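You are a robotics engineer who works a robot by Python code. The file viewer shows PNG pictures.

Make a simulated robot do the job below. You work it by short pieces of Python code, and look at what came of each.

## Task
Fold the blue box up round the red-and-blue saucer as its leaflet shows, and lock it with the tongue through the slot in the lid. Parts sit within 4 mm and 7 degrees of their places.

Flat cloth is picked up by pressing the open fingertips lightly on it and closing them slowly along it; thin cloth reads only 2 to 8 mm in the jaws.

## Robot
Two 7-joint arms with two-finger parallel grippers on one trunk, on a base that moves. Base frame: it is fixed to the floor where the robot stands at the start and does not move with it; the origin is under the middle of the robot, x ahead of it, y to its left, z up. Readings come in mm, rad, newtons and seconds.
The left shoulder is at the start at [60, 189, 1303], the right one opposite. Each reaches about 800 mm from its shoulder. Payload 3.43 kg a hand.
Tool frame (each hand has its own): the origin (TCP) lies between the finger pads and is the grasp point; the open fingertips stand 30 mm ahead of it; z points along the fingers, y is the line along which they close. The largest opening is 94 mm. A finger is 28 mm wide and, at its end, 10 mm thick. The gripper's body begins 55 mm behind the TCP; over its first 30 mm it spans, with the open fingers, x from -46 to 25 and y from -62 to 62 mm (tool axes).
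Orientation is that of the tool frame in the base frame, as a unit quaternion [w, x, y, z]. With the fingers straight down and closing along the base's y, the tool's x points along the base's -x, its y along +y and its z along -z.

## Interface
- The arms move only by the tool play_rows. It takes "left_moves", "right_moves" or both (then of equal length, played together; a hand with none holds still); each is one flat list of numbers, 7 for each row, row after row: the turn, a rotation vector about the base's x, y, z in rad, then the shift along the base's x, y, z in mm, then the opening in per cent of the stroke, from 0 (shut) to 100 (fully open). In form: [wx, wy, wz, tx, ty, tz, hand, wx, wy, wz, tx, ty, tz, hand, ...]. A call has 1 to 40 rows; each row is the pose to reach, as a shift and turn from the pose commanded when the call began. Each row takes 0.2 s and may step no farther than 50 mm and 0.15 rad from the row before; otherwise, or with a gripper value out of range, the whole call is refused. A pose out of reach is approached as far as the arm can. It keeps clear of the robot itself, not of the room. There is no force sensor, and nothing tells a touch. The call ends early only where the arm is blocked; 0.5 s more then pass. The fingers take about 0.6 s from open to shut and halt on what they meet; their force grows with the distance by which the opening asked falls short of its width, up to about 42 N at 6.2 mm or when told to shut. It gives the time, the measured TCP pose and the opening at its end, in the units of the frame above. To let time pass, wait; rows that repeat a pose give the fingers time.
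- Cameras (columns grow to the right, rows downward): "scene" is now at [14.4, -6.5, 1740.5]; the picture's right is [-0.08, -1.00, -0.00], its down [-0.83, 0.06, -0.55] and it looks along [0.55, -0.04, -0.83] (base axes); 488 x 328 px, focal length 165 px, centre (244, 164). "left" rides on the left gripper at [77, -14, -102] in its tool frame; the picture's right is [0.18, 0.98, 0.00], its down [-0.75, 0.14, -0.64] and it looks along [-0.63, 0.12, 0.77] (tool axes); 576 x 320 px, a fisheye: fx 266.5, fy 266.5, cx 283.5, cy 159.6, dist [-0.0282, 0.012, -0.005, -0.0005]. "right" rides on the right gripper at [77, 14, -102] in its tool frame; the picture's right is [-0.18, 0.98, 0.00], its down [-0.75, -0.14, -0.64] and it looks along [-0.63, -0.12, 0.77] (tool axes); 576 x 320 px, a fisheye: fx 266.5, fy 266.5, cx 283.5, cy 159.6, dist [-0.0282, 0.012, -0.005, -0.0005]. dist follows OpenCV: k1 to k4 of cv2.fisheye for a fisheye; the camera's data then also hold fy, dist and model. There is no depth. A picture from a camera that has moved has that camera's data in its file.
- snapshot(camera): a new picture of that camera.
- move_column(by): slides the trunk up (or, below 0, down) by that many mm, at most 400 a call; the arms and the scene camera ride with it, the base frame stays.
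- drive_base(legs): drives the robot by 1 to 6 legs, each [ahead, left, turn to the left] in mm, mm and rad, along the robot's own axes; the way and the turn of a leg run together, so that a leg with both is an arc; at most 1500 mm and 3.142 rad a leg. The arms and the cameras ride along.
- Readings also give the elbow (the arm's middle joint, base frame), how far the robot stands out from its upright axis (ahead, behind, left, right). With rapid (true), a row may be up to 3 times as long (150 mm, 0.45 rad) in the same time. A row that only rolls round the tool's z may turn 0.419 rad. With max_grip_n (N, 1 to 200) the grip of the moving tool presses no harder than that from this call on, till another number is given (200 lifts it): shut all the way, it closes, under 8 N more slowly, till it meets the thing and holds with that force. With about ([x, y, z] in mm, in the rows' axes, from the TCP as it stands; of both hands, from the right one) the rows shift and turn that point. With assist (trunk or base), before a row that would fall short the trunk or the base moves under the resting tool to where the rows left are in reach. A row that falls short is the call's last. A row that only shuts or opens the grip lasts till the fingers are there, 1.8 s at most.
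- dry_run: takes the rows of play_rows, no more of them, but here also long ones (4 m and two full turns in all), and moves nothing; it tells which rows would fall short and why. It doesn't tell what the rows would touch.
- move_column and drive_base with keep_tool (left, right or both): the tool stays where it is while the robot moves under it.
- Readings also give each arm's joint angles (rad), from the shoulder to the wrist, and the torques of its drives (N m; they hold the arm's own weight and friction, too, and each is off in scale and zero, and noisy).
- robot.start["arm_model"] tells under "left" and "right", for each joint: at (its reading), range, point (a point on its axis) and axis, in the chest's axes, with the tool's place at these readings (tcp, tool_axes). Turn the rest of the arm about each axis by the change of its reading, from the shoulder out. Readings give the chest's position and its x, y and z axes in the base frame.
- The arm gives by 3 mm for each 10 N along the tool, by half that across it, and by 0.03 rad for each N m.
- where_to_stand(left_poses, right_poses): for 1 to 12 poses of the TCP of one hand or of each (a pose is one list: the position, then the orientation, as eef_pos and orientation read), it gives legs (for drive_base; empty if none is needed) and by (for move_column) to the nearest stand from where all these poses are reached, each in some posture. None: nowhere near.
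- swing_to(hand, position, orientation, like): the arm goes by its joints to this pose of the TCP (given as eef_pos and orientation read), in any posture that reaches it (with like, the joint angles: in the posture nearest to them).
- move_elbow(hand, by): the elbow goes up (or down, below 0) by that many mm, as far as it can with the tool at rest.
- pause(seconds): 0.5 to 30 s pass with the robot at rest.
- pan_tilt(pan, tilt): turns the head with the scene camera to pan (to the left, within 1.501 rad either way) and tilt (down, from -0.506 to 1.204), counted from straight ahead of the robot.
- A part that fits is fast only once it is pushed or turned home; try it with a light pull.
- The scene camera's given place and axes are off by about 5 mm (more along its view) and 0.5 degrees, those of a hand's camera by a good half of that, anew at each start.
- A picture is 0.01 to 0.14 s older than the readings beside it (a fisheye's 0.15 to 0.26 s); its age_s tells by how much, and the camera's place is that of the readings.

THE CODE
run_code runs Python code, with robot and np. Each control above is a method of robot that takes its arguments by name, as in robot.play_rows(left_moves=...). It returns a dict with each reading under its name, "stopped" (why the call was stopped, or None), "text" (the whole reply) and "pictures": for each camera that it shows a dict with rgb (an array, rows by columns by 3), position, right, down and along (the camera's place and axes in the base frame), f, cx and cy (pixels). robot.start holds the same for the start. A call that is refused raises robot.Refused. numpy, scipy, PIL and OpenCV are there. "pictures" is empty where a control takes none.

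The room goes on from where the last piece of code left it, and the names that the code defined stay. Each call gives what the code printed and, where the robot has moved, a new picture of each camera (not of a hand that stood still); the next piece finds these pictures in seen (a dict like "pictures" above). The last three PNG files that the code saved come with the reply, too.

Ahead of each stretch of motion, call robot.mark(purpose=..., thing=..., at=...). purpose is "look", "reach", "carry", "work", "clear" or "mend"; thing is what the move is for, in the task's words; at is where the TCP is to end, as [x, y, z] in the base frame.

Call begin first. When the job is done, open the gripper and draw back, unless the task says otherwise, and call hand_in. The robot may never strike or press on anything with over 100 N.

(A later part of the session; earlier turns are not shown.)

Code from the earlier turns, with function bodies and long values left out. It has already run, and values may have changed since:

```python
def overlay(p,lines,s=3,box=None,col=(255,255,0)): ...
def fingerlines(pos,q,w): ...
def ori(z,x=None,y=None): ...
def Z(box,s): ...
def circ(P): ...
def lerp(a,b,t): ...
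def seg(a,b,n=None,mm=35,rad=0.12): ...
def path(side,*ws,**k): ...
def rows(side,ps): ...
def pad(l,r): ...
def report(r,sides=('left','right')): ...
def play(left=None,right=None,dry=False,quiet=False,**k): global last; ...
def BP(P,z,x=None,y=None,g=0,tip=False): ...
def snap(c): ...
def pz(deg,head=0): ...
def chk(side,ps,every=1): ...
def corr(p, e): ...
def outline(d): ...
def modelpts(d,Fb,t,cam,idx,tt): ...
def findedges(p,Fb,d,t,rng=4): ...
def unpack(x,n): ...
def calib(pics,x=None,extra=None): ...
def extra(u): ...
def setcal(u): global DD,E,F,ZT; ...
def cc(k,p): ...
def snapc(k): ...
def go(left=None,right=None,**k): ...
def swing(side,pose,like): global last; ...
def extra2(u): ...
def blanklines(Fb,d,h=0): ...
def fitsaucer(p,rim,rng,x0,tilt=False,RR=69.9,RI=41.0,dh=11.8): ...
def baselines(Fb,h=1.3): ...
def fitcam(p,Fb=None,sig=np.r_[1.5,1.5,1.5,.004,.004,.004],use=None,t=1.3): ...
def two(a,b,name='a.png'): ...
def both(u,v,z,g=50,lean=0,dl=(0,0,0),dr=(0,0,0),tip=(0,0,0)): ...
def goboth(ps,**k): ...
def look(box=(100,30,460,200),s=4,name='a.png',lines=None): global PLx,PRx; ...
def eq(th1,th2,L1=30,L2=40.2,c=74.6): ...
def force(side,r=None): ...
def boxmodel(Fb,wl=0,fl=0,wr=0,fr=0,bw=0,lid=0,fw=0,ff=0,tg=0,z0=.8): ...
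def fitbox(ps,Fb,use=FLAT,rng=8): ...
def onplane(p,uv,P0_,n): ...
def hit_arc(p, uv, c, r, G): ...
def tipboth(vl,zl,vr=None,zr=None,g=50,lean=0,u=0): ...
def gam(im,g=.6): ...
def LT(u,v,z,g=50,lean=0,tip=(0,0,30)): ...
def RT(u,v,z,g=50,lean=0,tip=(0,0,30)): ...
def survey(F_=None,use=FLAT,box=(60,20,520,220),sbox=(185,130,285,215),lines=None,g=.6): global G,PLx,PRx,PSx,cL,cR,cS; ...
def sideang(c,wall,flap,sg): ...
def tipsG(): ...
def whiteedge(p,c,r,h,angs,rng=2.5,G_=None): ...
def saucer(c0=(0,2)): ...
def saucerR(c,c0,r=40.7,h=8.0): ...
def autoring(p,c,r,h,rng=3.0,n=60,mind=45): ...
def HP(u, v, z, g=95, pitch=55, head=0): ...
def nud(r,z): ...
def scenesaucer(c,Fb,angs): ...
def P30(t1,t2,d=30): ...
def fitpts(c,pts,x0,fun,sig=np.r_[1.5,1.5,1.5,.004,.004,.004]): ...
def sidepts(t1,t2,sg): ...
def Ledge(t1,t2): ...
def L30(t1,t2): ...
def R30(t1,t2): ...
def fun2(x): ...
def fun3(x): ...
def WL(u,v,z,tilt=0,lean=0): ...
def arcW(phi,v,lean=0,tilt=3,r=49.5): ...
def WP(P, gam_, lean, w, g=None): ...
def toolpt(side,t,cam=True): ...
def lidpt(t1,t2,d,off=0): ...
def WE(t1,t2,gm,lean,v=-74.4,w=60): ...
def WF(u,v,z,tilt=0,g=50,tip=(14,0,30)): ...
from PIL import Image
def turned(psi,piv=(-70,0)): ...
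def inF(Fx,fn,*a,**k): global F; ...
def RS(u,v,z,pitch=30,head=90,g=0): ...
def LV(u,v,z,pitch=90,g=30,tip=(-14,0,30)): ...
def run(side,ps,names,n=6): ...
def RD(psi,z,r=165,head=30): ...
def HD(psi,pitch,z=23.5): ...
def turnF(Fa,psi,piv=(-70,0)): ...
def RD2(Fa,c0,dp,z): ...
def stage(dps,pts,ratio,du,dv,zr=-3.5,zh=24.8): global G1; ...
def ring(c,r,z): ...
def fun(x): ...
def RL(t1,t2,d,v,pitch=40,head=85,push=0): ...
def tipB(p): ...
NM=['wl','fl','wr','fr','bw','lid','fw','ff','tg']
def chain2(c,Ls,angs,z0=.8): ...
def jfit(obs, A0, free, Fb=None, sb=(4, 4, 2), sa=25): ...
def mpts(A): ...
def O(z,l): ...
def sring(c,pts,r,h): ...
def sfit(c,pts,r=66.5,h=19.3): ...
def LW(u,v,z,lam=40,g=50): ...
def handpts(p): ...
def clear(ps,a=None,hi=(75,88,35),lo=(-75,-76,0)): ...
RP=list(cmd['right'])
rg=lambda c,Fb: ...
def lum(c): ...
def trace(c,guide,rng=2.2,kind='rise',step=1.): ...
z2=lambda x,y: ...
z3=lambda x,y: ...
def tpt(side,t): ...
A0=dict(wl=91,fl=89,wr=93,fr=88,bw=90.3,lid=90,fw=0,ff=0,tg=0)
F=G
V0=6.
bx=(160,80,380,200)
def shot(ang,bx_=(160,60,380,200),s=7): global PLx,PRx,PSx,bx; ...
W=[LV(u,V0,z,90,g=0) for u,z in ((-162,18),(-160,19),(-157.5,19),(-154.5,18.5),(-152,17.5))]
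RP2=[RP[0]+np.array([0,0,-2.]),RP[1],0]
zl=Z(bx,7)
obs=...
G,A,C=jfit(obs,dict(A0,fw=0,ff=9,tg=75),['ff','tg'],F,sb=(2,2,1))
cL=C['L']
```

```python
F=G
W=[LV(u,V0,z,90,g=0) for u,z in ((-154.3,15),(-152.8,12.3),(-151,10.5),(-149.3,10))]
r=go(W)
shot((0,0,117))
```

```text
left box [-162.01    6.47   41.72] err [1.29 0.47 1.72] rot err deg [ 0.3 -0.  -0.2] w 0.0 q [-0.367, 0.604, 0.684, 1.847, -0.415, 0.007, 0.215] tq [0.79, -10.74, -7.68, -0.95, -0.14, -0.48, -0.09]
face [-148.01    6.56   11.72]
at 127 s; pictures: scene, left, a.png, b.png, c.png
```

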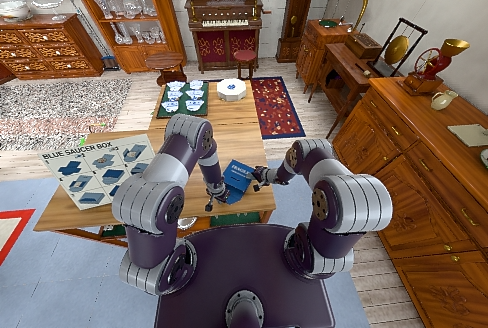

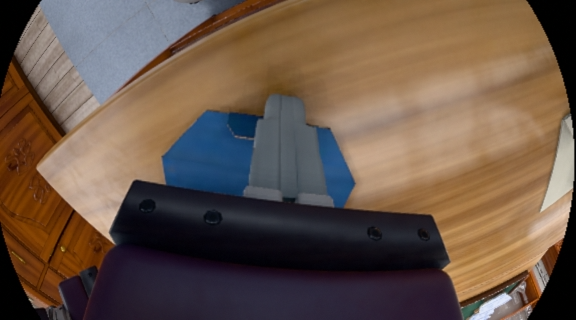

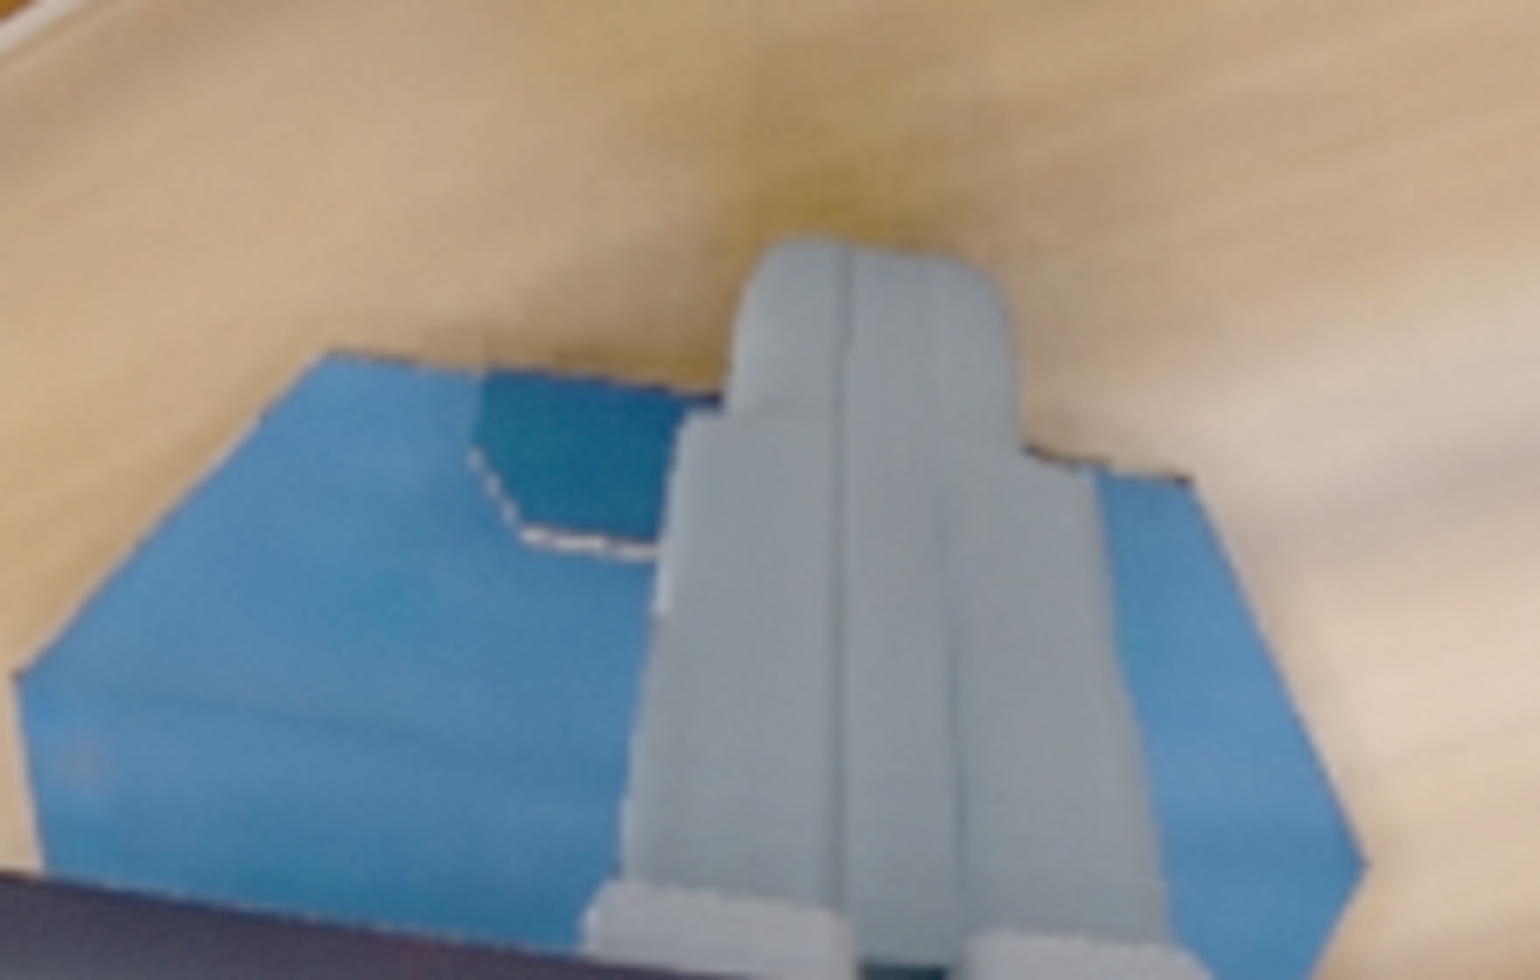

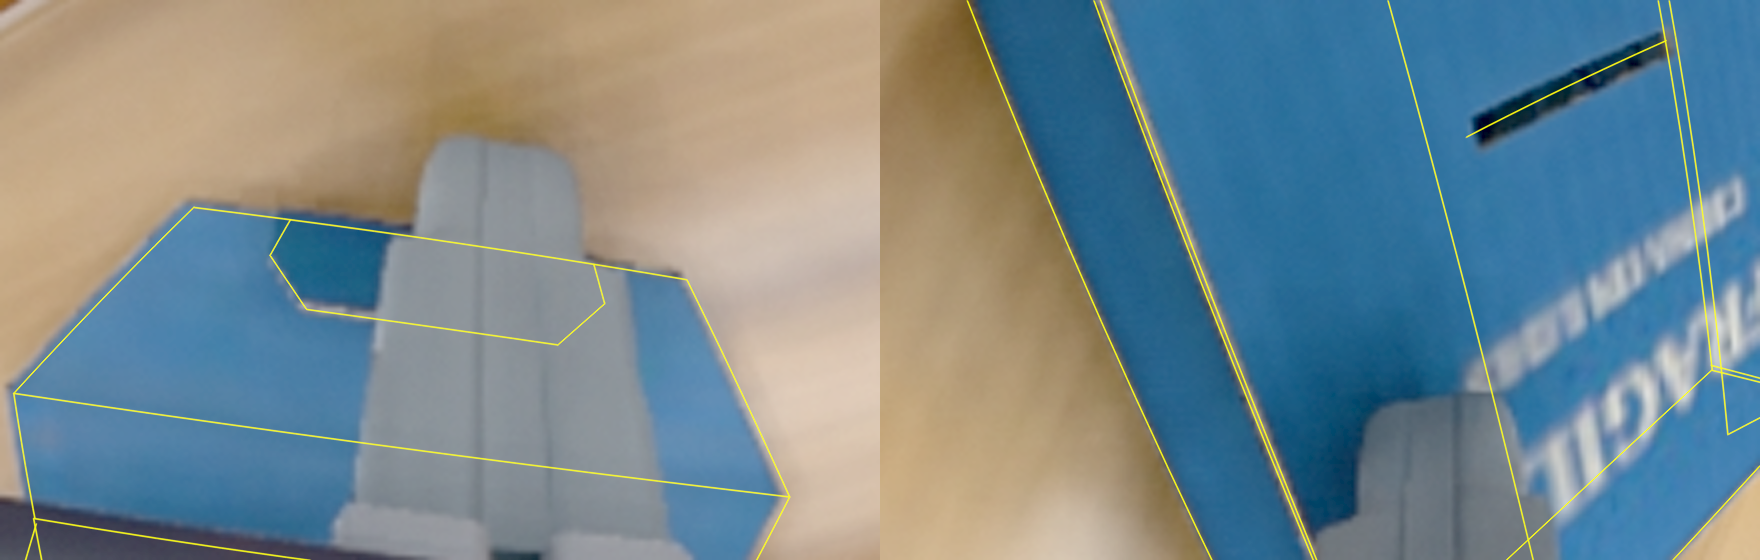

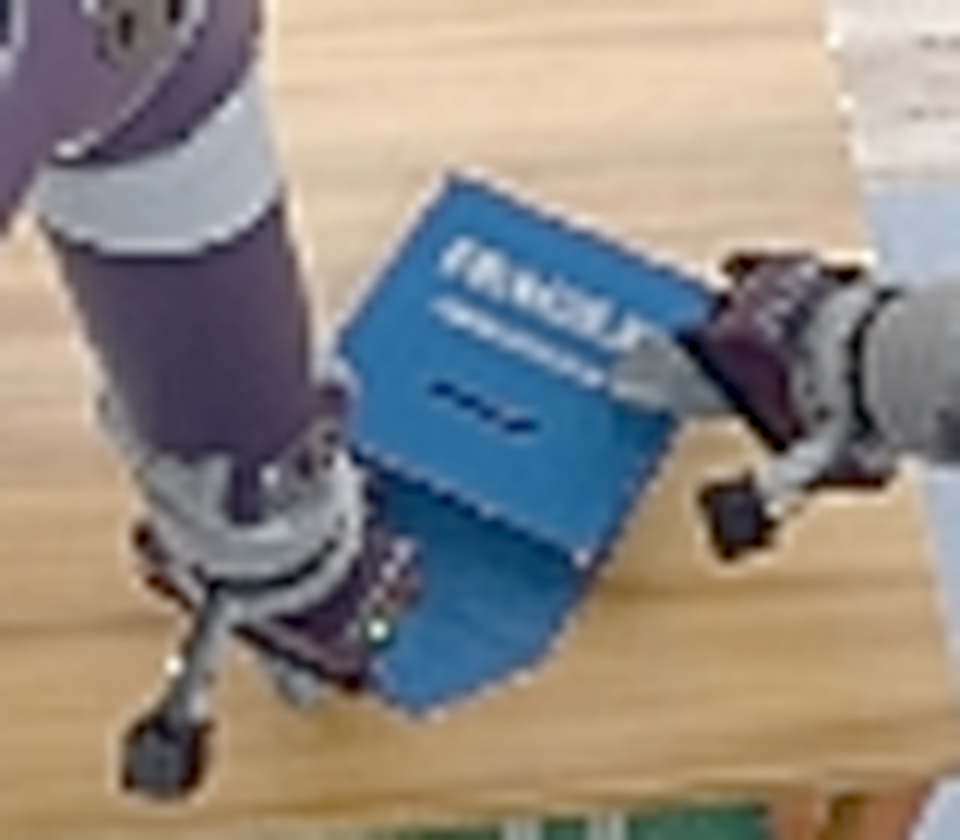

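```python
zl=Z(bx,7)
obs={'L':O(zl,[('r_fw1',(15,677)),('r_fe',(332,350)),('l_fe',(1192,481)),('r_t1',(525,537)),(('r_t1','l_t1'),(655,553)),(('r_fe','l_fe'),(470,367)),(('r_fw1','r_fw0'),(42,868)),('l_fw1',(1368,863)),(('l_fw0','l_fw1'),(1312,975))])}
G,A,C=jfit(obs,dict(A0,fw=0,ff=0,tg=125),['tg'],F,sb=(2,2,1));cL=C['L'];print('face',toolpt('left',(-14,0,30)))
F=G
W=[LV(u,V0,z,90,g=0) for u,z in ((-153,10),(-160,8),(-166,5))]
r=go(W)
shot((0,0,75))
```

```text
shift [-0.39 -1.27 -0.32] +- [1.18 1.38 0.29] {'tg': (122.4, 4.0)} rms 0.29 max 0.5 11
face (array([-147.66,    7.  ,   11.72]), array([-147.48,    7.57,   12.3 ]))
left box [-178.96    4.95   35.52] err [ 1.04 -1.05  0.52] rot err deg [ 0.2 -0.2  0.3] w 0.0 q [-0.354, 0.469, 0.918, 1.747, -0.426, 0.003, 0.215] tq [0.46, -8.84, -7.46, -0.41, -0.13, -0.08, -0.05]
face [-164.87    5.12    5.55]
at 128 s; pictures: scene, left, a.png, b.png, c.png
```

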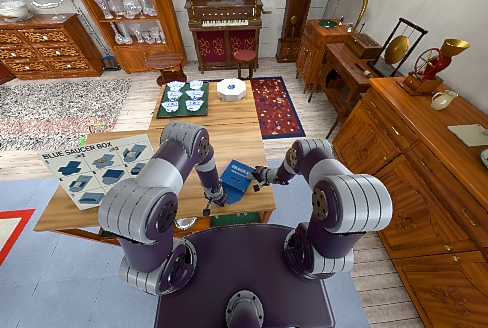

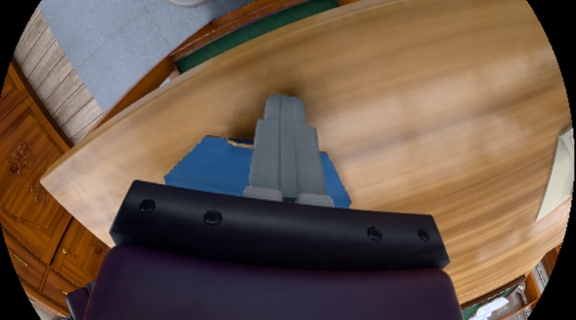

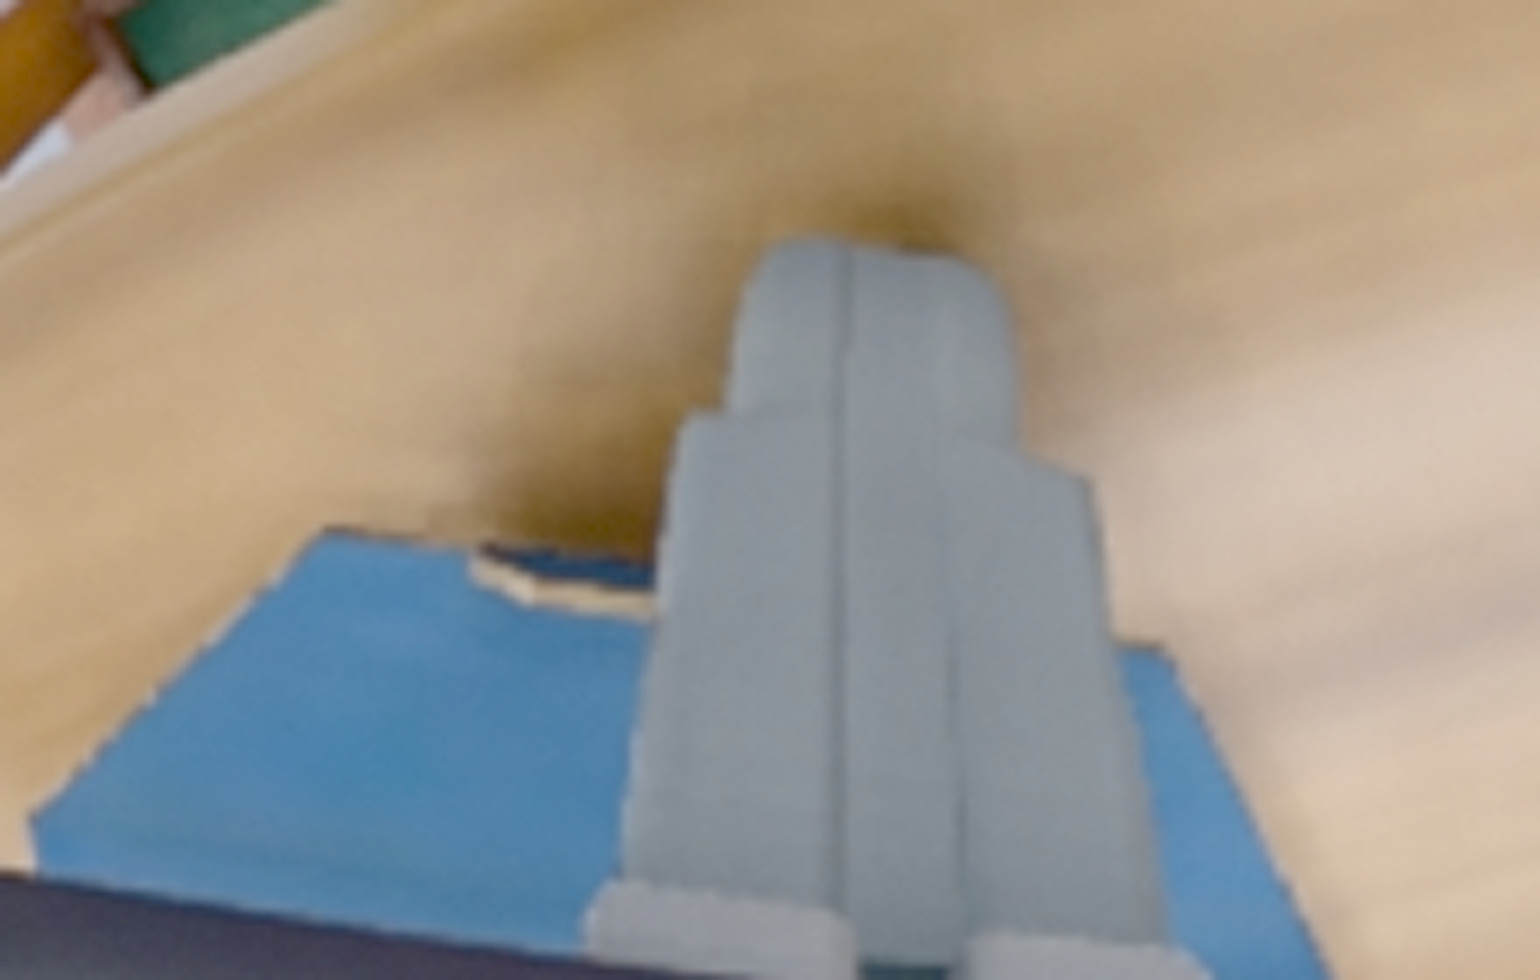

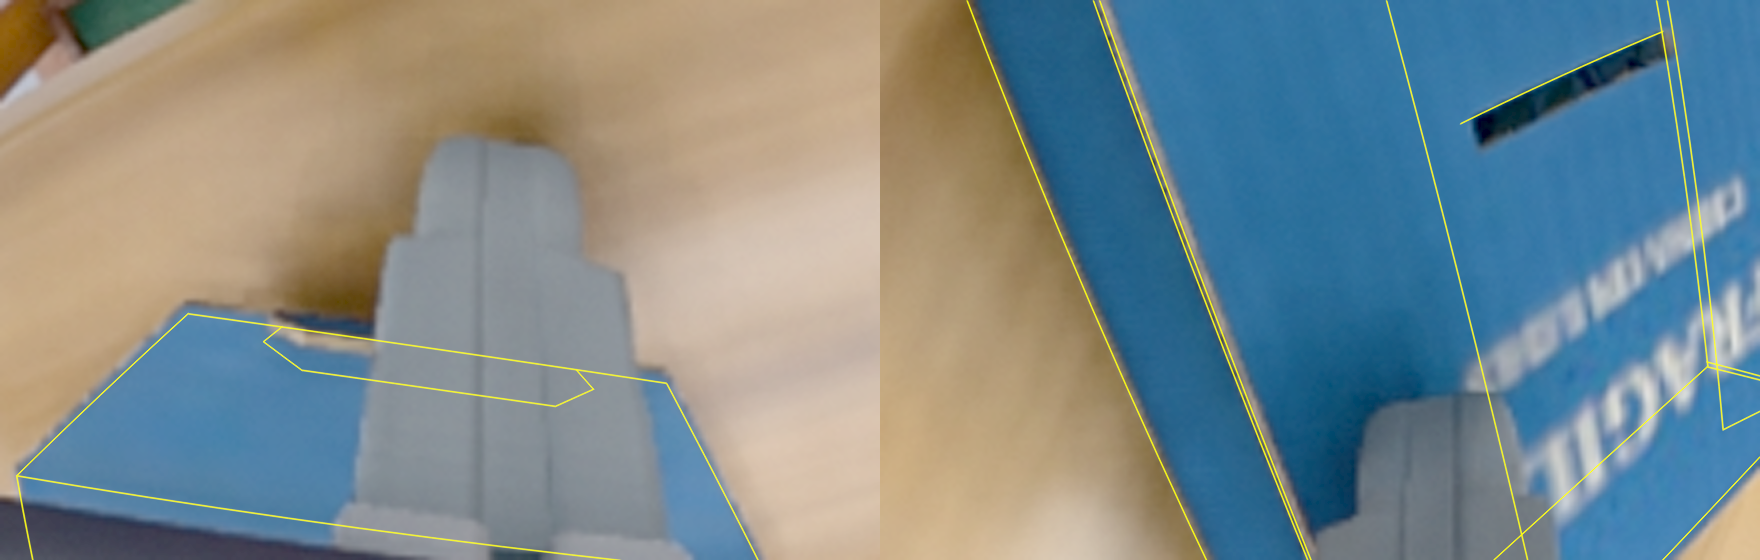

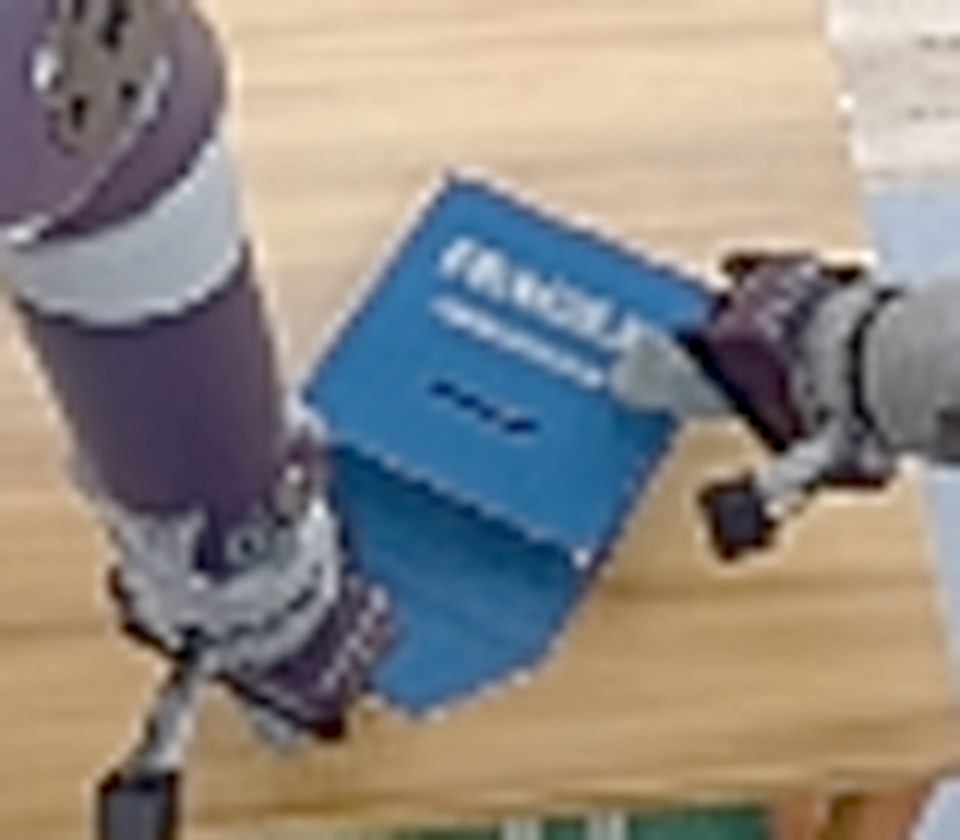

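```python
zl=Z(bx,7)
obs={'L':O(zl,[('r_fw1',(27,820)),('r_fe',(326,528)),('l_fe',(1170,648)),('r_t1',(528,591)),(('r_t1','l_t1'),(650,606)),(('r_fe','l_fe'),(450,544)),(('r_fw1','r_fw0'),(33,868)),(('l_fe','l_fw1'),(1328,975))])}
G,A,C=jfit(obs,dict(A0,fw=0,ff=0,tg=65),['tg'],F,sb=(2,2,1));cL=C['L'];print('face',toolpt('left',(-14,0,30)))
```

```text
shift [-1.45 -0.13  0.07] +- [1.36 1.28 0.33] {'tg': (63.0, 1.5)} rms 0.48 max 1.1 11
face (array([-163.42,    5.46,    5.55]), array([-162.91,    5.56,    6.  ]))
at 128 s; pictures: none, as the robot has not moved
```

```python
F=G
W=[LV(u,V0,z,90,g=0) for u,z in ((-161,8),(-154.5,9.5),(-148.5,9),(-143.5,6.8),(-139.5,4.3),(-137,2.6))]
r=go(W)
shot((0,0,170))
```

```text
left box [-152.05    5.13   34.22] err [-1.05 -0.87  1.62] rot err deg [ 0.2 -0.1  0.2] w 0.0 q [-0.374, 0.668, 0.625, 1.841, -0.405, 0.007, 0.211] tq [0.23, -9.96, -7.39, -0.73, -0.09, -0.65, -0.04]
face [-138.02    5.26    4.23]
at 130 s; pictures: scene, left, a.png, b.png, c.png
```

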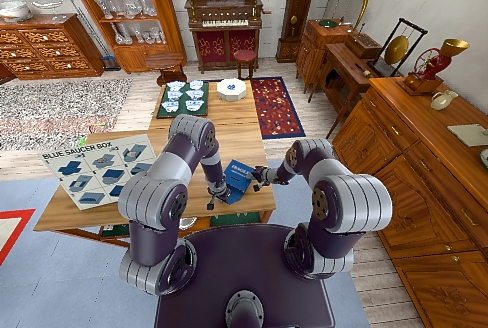

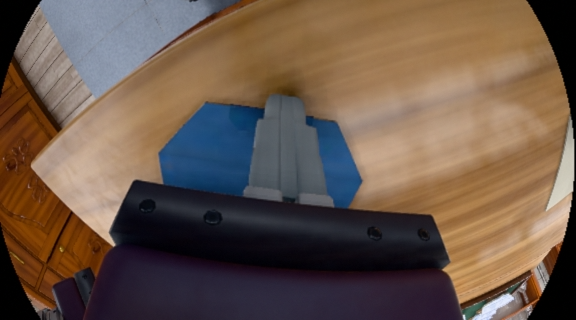

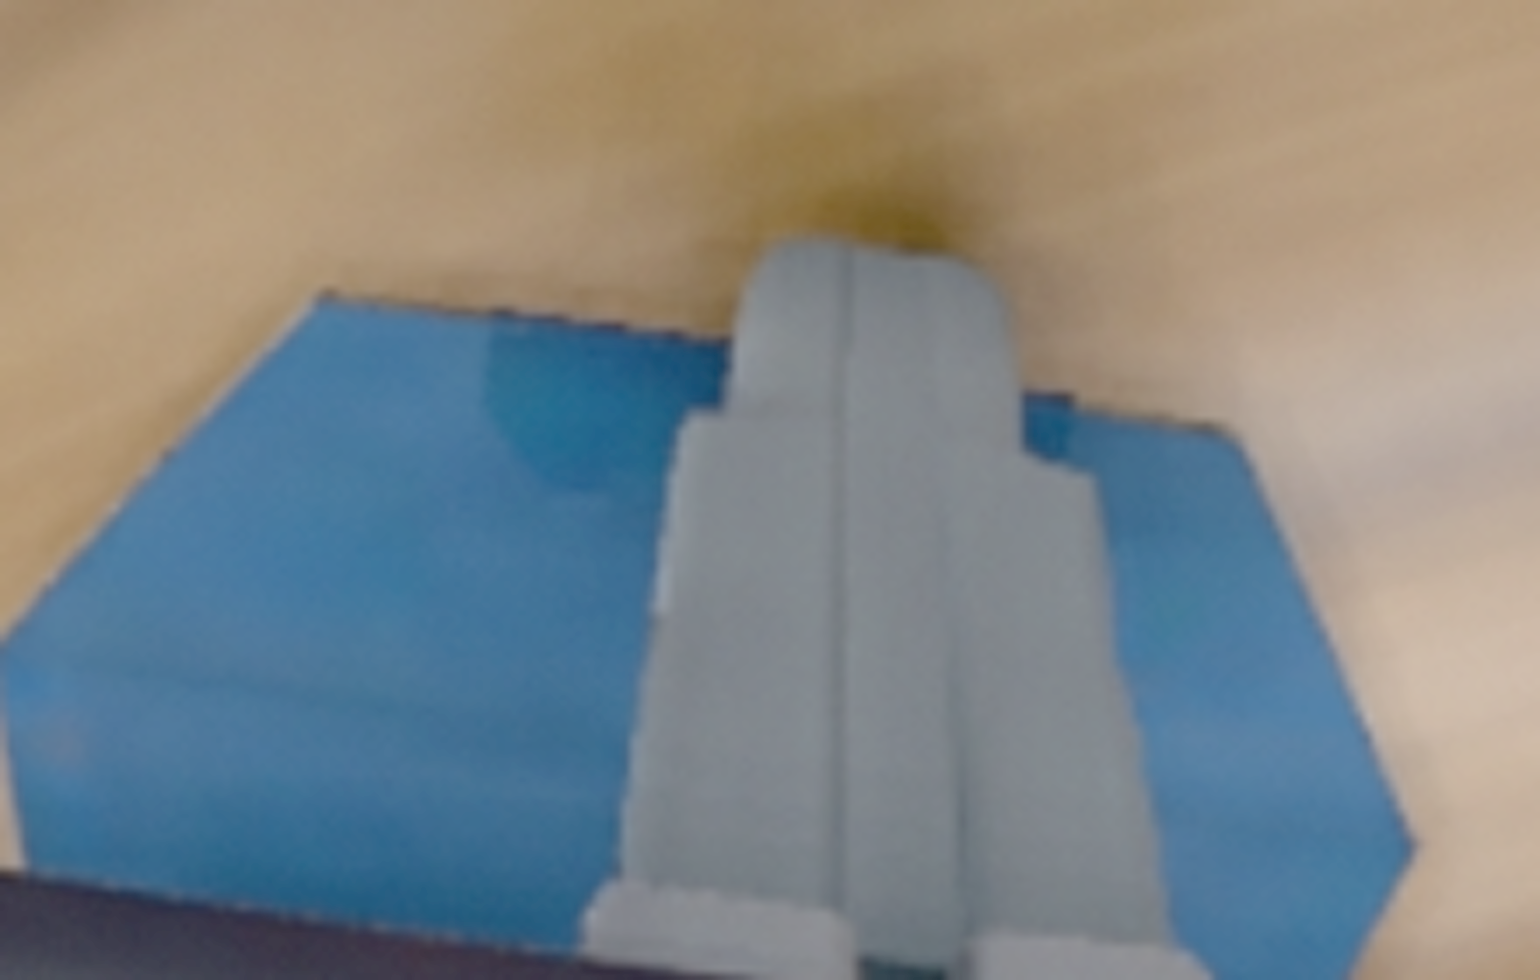

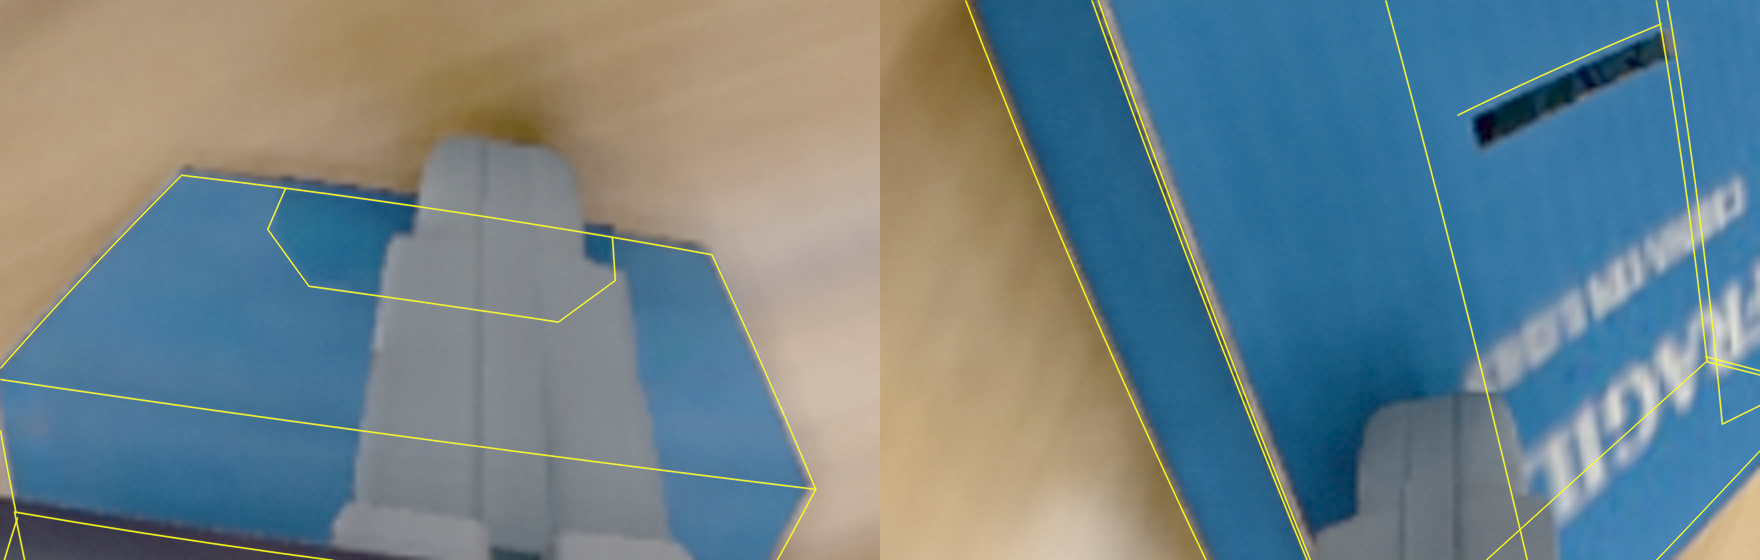

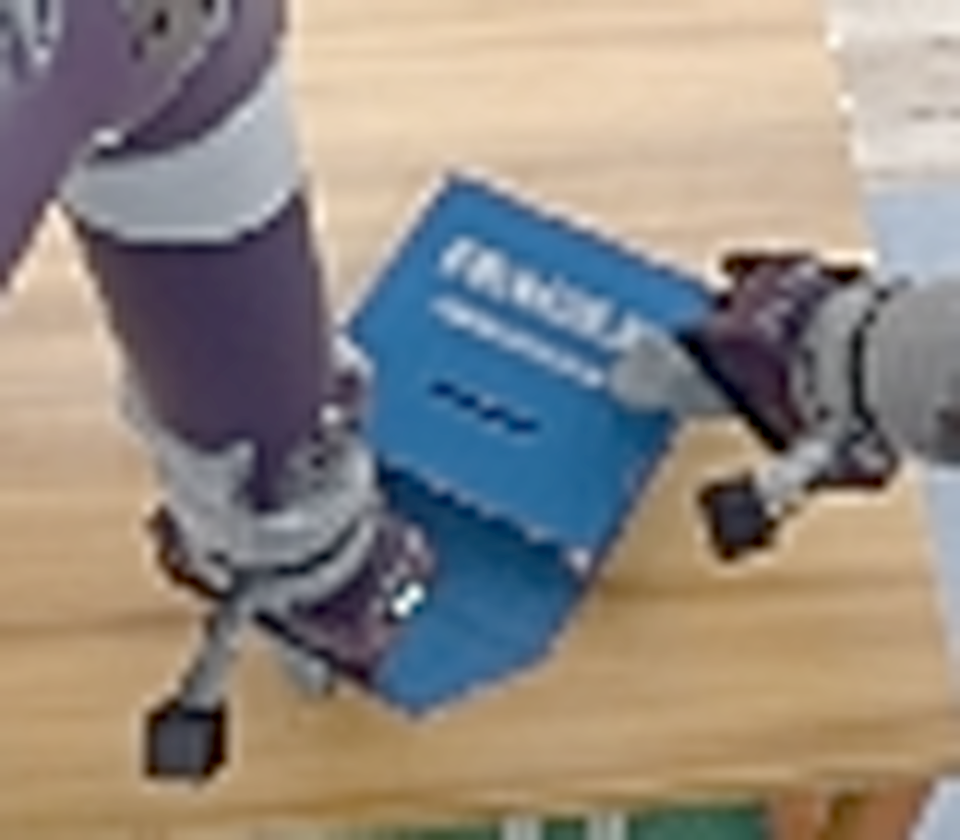

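```python
W=[LV(u,V0,z,90,g=0) for u,z in ((-141,6.5),(-147,9.5),(-155,9.5),(-161,6),(-162,1.5))]
r=go(W)
shot((0,0,88))
```

```text
left box [-175.79    5.2    32.42] err [ 0.21 -0.8   0.92] rot err deg [ 0.2 -0.1  0.2] w 0.0 q [-0.36, 0.485, 0.916, 1.733, -0.419, 0.005, 0.213] tq [0.25, -9.33, -7.74, -0.08, -0.06, -0.01, 0.0]
face [-161.76    5.32    2.43]
at 132 s; pictures: scene, left, a.png, b.png, c.png
```

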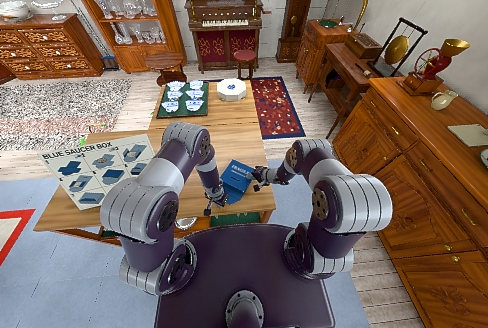

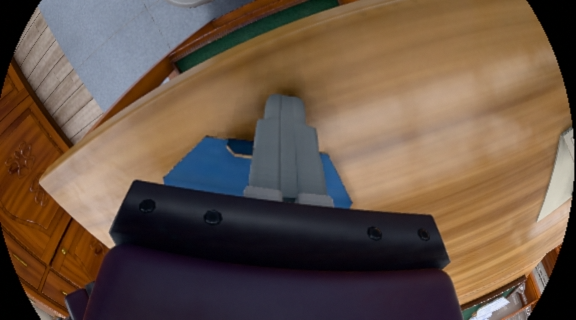

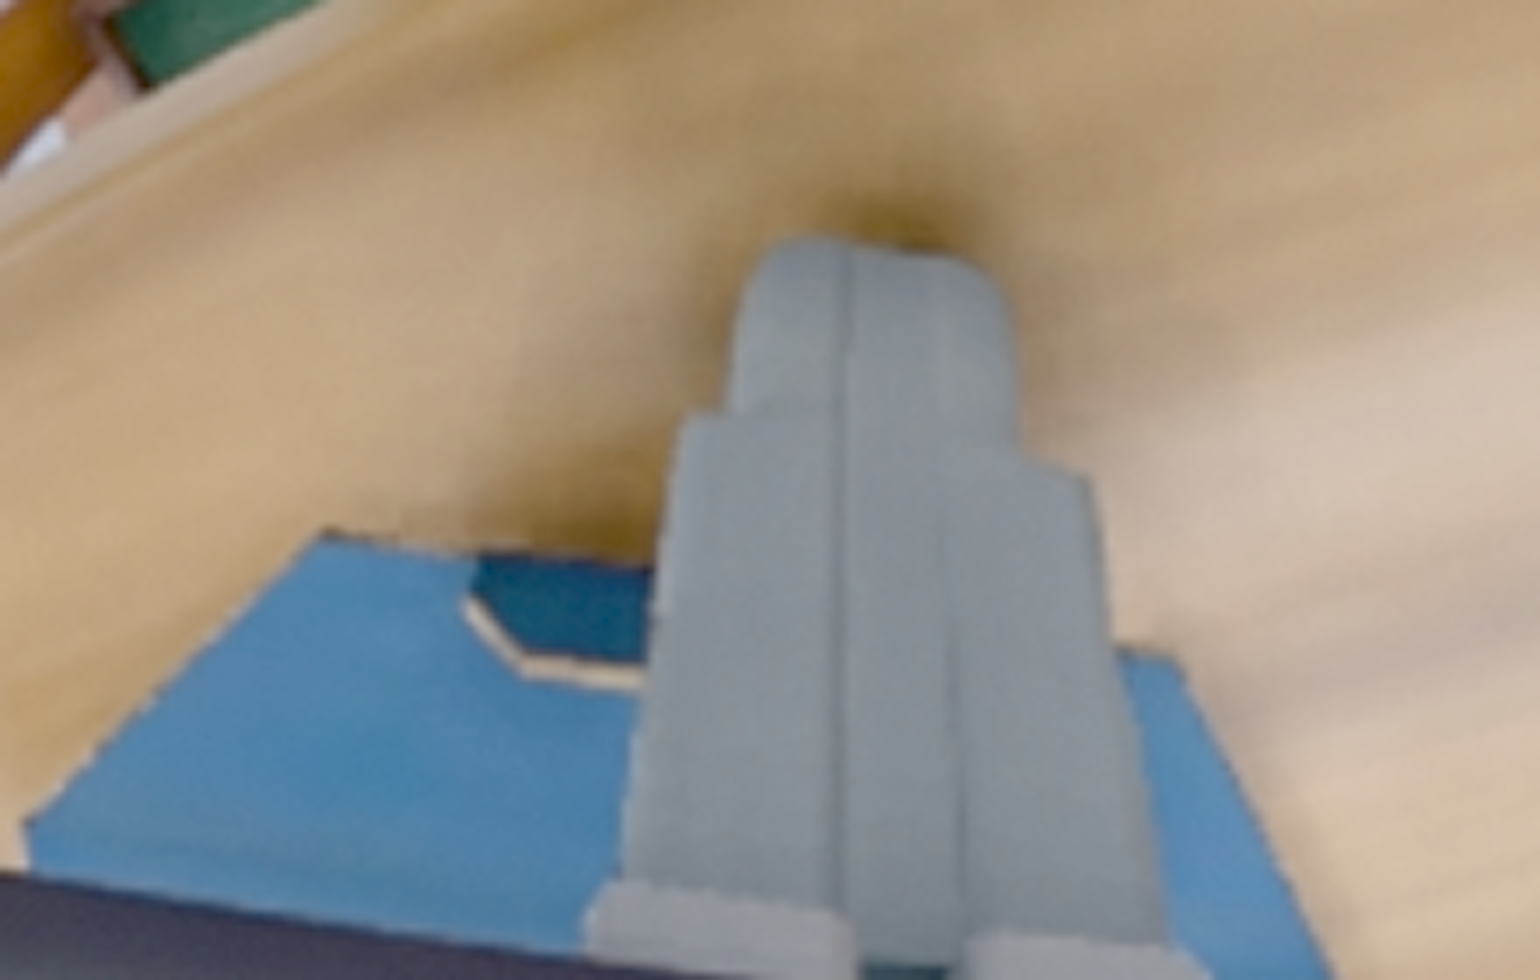

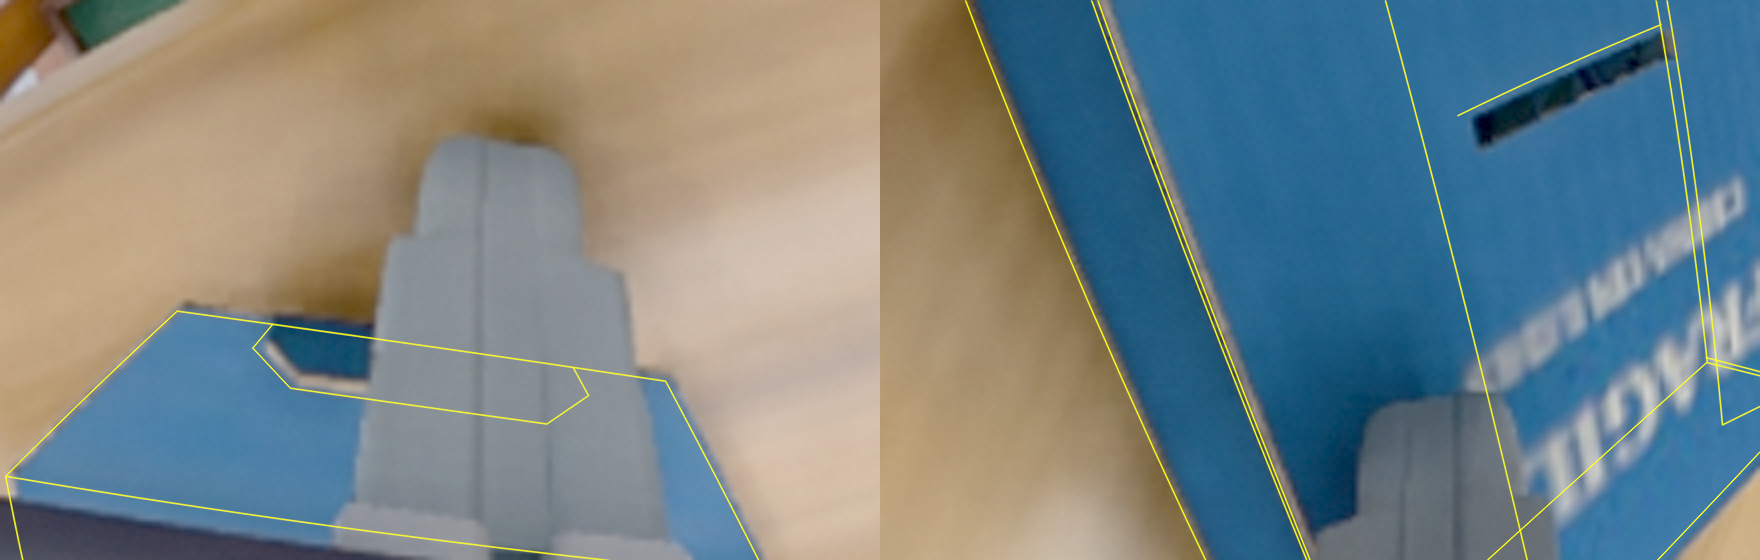

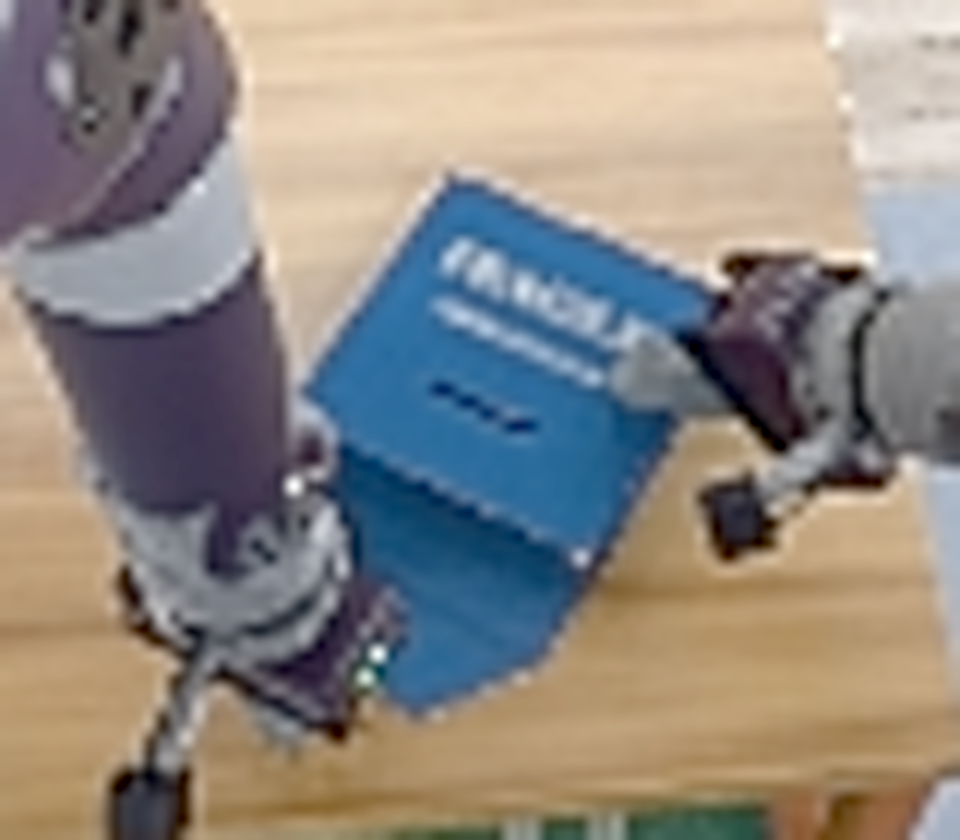

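```python
zl=Z(bx,7)
obs={'L':O(zl,[('r_fw1',(22,824)),('r_fe',(324,533)),('l_fe',(1177,658)),('r_t1',(522,665)),(('r_t1','l_t1'),(640,679)),(('r_fe','l_fe'),(450,550)),(('r_fw1','r_fw0'),(27,868)),(('l_fe','l_fw1'),(1334,975))])}
G,A,C=jfit(obs,dict(A0,fw=0,ff=0,tg=88),['tg'],F,sb=(2,2,1));cL=C['L'];print('face',toolpt('left',(-14,0,30)))
F=G;TG=A['tg']
def fpt(t1,t2,d,off=.75):
    a,b=np.radians(t1),np.radians(t1+t2)
    return -(75+34.7*np.cos(a)+d*np.cos(b)+off*np.sin(b)),.8+34.7*np.sin(a)+d*np.sin(b)-off*np.cos(b)
u0=-155.2
P1=[(u0-3.5,-1.2),(u0-.3,-1.3),(u0+1.7,-1),(u0+2.6,3.5),(u0+3.5,10),(u0+5.4,17),(u0+8.2,24),(u0+12,30),(u0+17,34),(u0+24,36.5),(u0+32,39)]
W1=[LV(u,V0,z,90,g=0) for u,z in P1]
P2=[fpt(a,b,d) for a,b,d in ((35,55,33),(48,58,33),(60,60,34),(72,62,35),(82,65,35),(87,72,35),(89,82,35),(90,90,35))];print(np.round(P2,1).tolist())
W2=[LV(u,V0,z,90,g=0) for u,z in P2]
chk('left',W1+W2,2);r=play(W1+W2,dry=True)
```

```text
shift [-0.4   0.42 -0.19] +- [1.24 1.27 0.31] {'tg': (86.2, 1.8)} rms 0.27 max 0.6 0
face (array([-161.38,    4.37,    2.43]), array([-161.14,    4.17,    3.24]))
[[-104.2, 53.7], [-89.8, 58.5], [-76.0, 60.7], [-61.9, 59.5], [-50.9, 54.9], [-44.4, 48.7], [-41.2, 41.7], [-40.0, 36.3]]
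left 0 0.0 [-0.36, 0.55, 0.85, 1.74, -0.42, 0.0, 0.21]
left 2 0.0 [-0.36, 0.58, 0.79, 1.76, -0.42, 0.0, 0.21]
left 4 0.0 [-0.37, 0.6, 0.7, 1.84, -0.42, 0.0, 0.21]
left 6 0.0 [-0.37, 0.65, 0.54, 1.96, -0.42, 0.0, 0.21]
left 8 0.0 [-0.38, 0.77, 0.28, 2.1, -0.42, 0.0, 0.21]
left 10 0.0 [-0.39, 0.78, 0.24, 2.07, -0.0, 0.05, -0.19]
left 12 0.0 [-0.4, 0.78, 0.18, 1.99, -0.0, 0.19, -0.17]
left 14 0.0 [-0.42, 0.83, 0.14, 1.9, 0.0, 0.28, -0.16]
left 16 0.0 [-0.42, 0.89, 0.12, 1.82, 0.0, 0.31, -0.15]
left 18 0.0 [-0.43, 0.93, 0.12, 1.79, 0.0, 0.3, -0.15]
every row is in reach
at 132 s; pictures: scene
```

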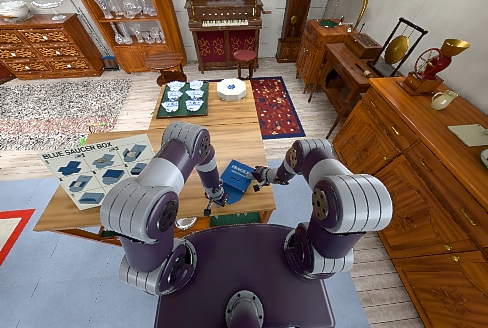

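```python
W=[LV(u,V0,z,90,g=0) for u,z in ((-158.5,7),(-152,9.5),(-146,8),(-141,4.8),(-138,1.2),(-137.5,-.3),(-138,0),(-141,6),(-147,9.5),(-155,9),(-159.5,4.5),(-159.5,-.5))]
r=go(W)
shot((0,0,90))
```

```text
left box [-173.28    6.34   29.82] err [0.22 0.34 0.32] rot err deg [ 0.2 -0.1  0.4] w 0.0 q [-0.353, 0.515, 0.885, 1.735, -0.415, 0.005, 0.204] tq [0.2, -8.85, -6.35, -0.37, -0.07, -0.13, -0.05]
face [-159.25    6.51   -0.17]
at 134 s; pictures: scene, left, a.png, b.png, c.png
```

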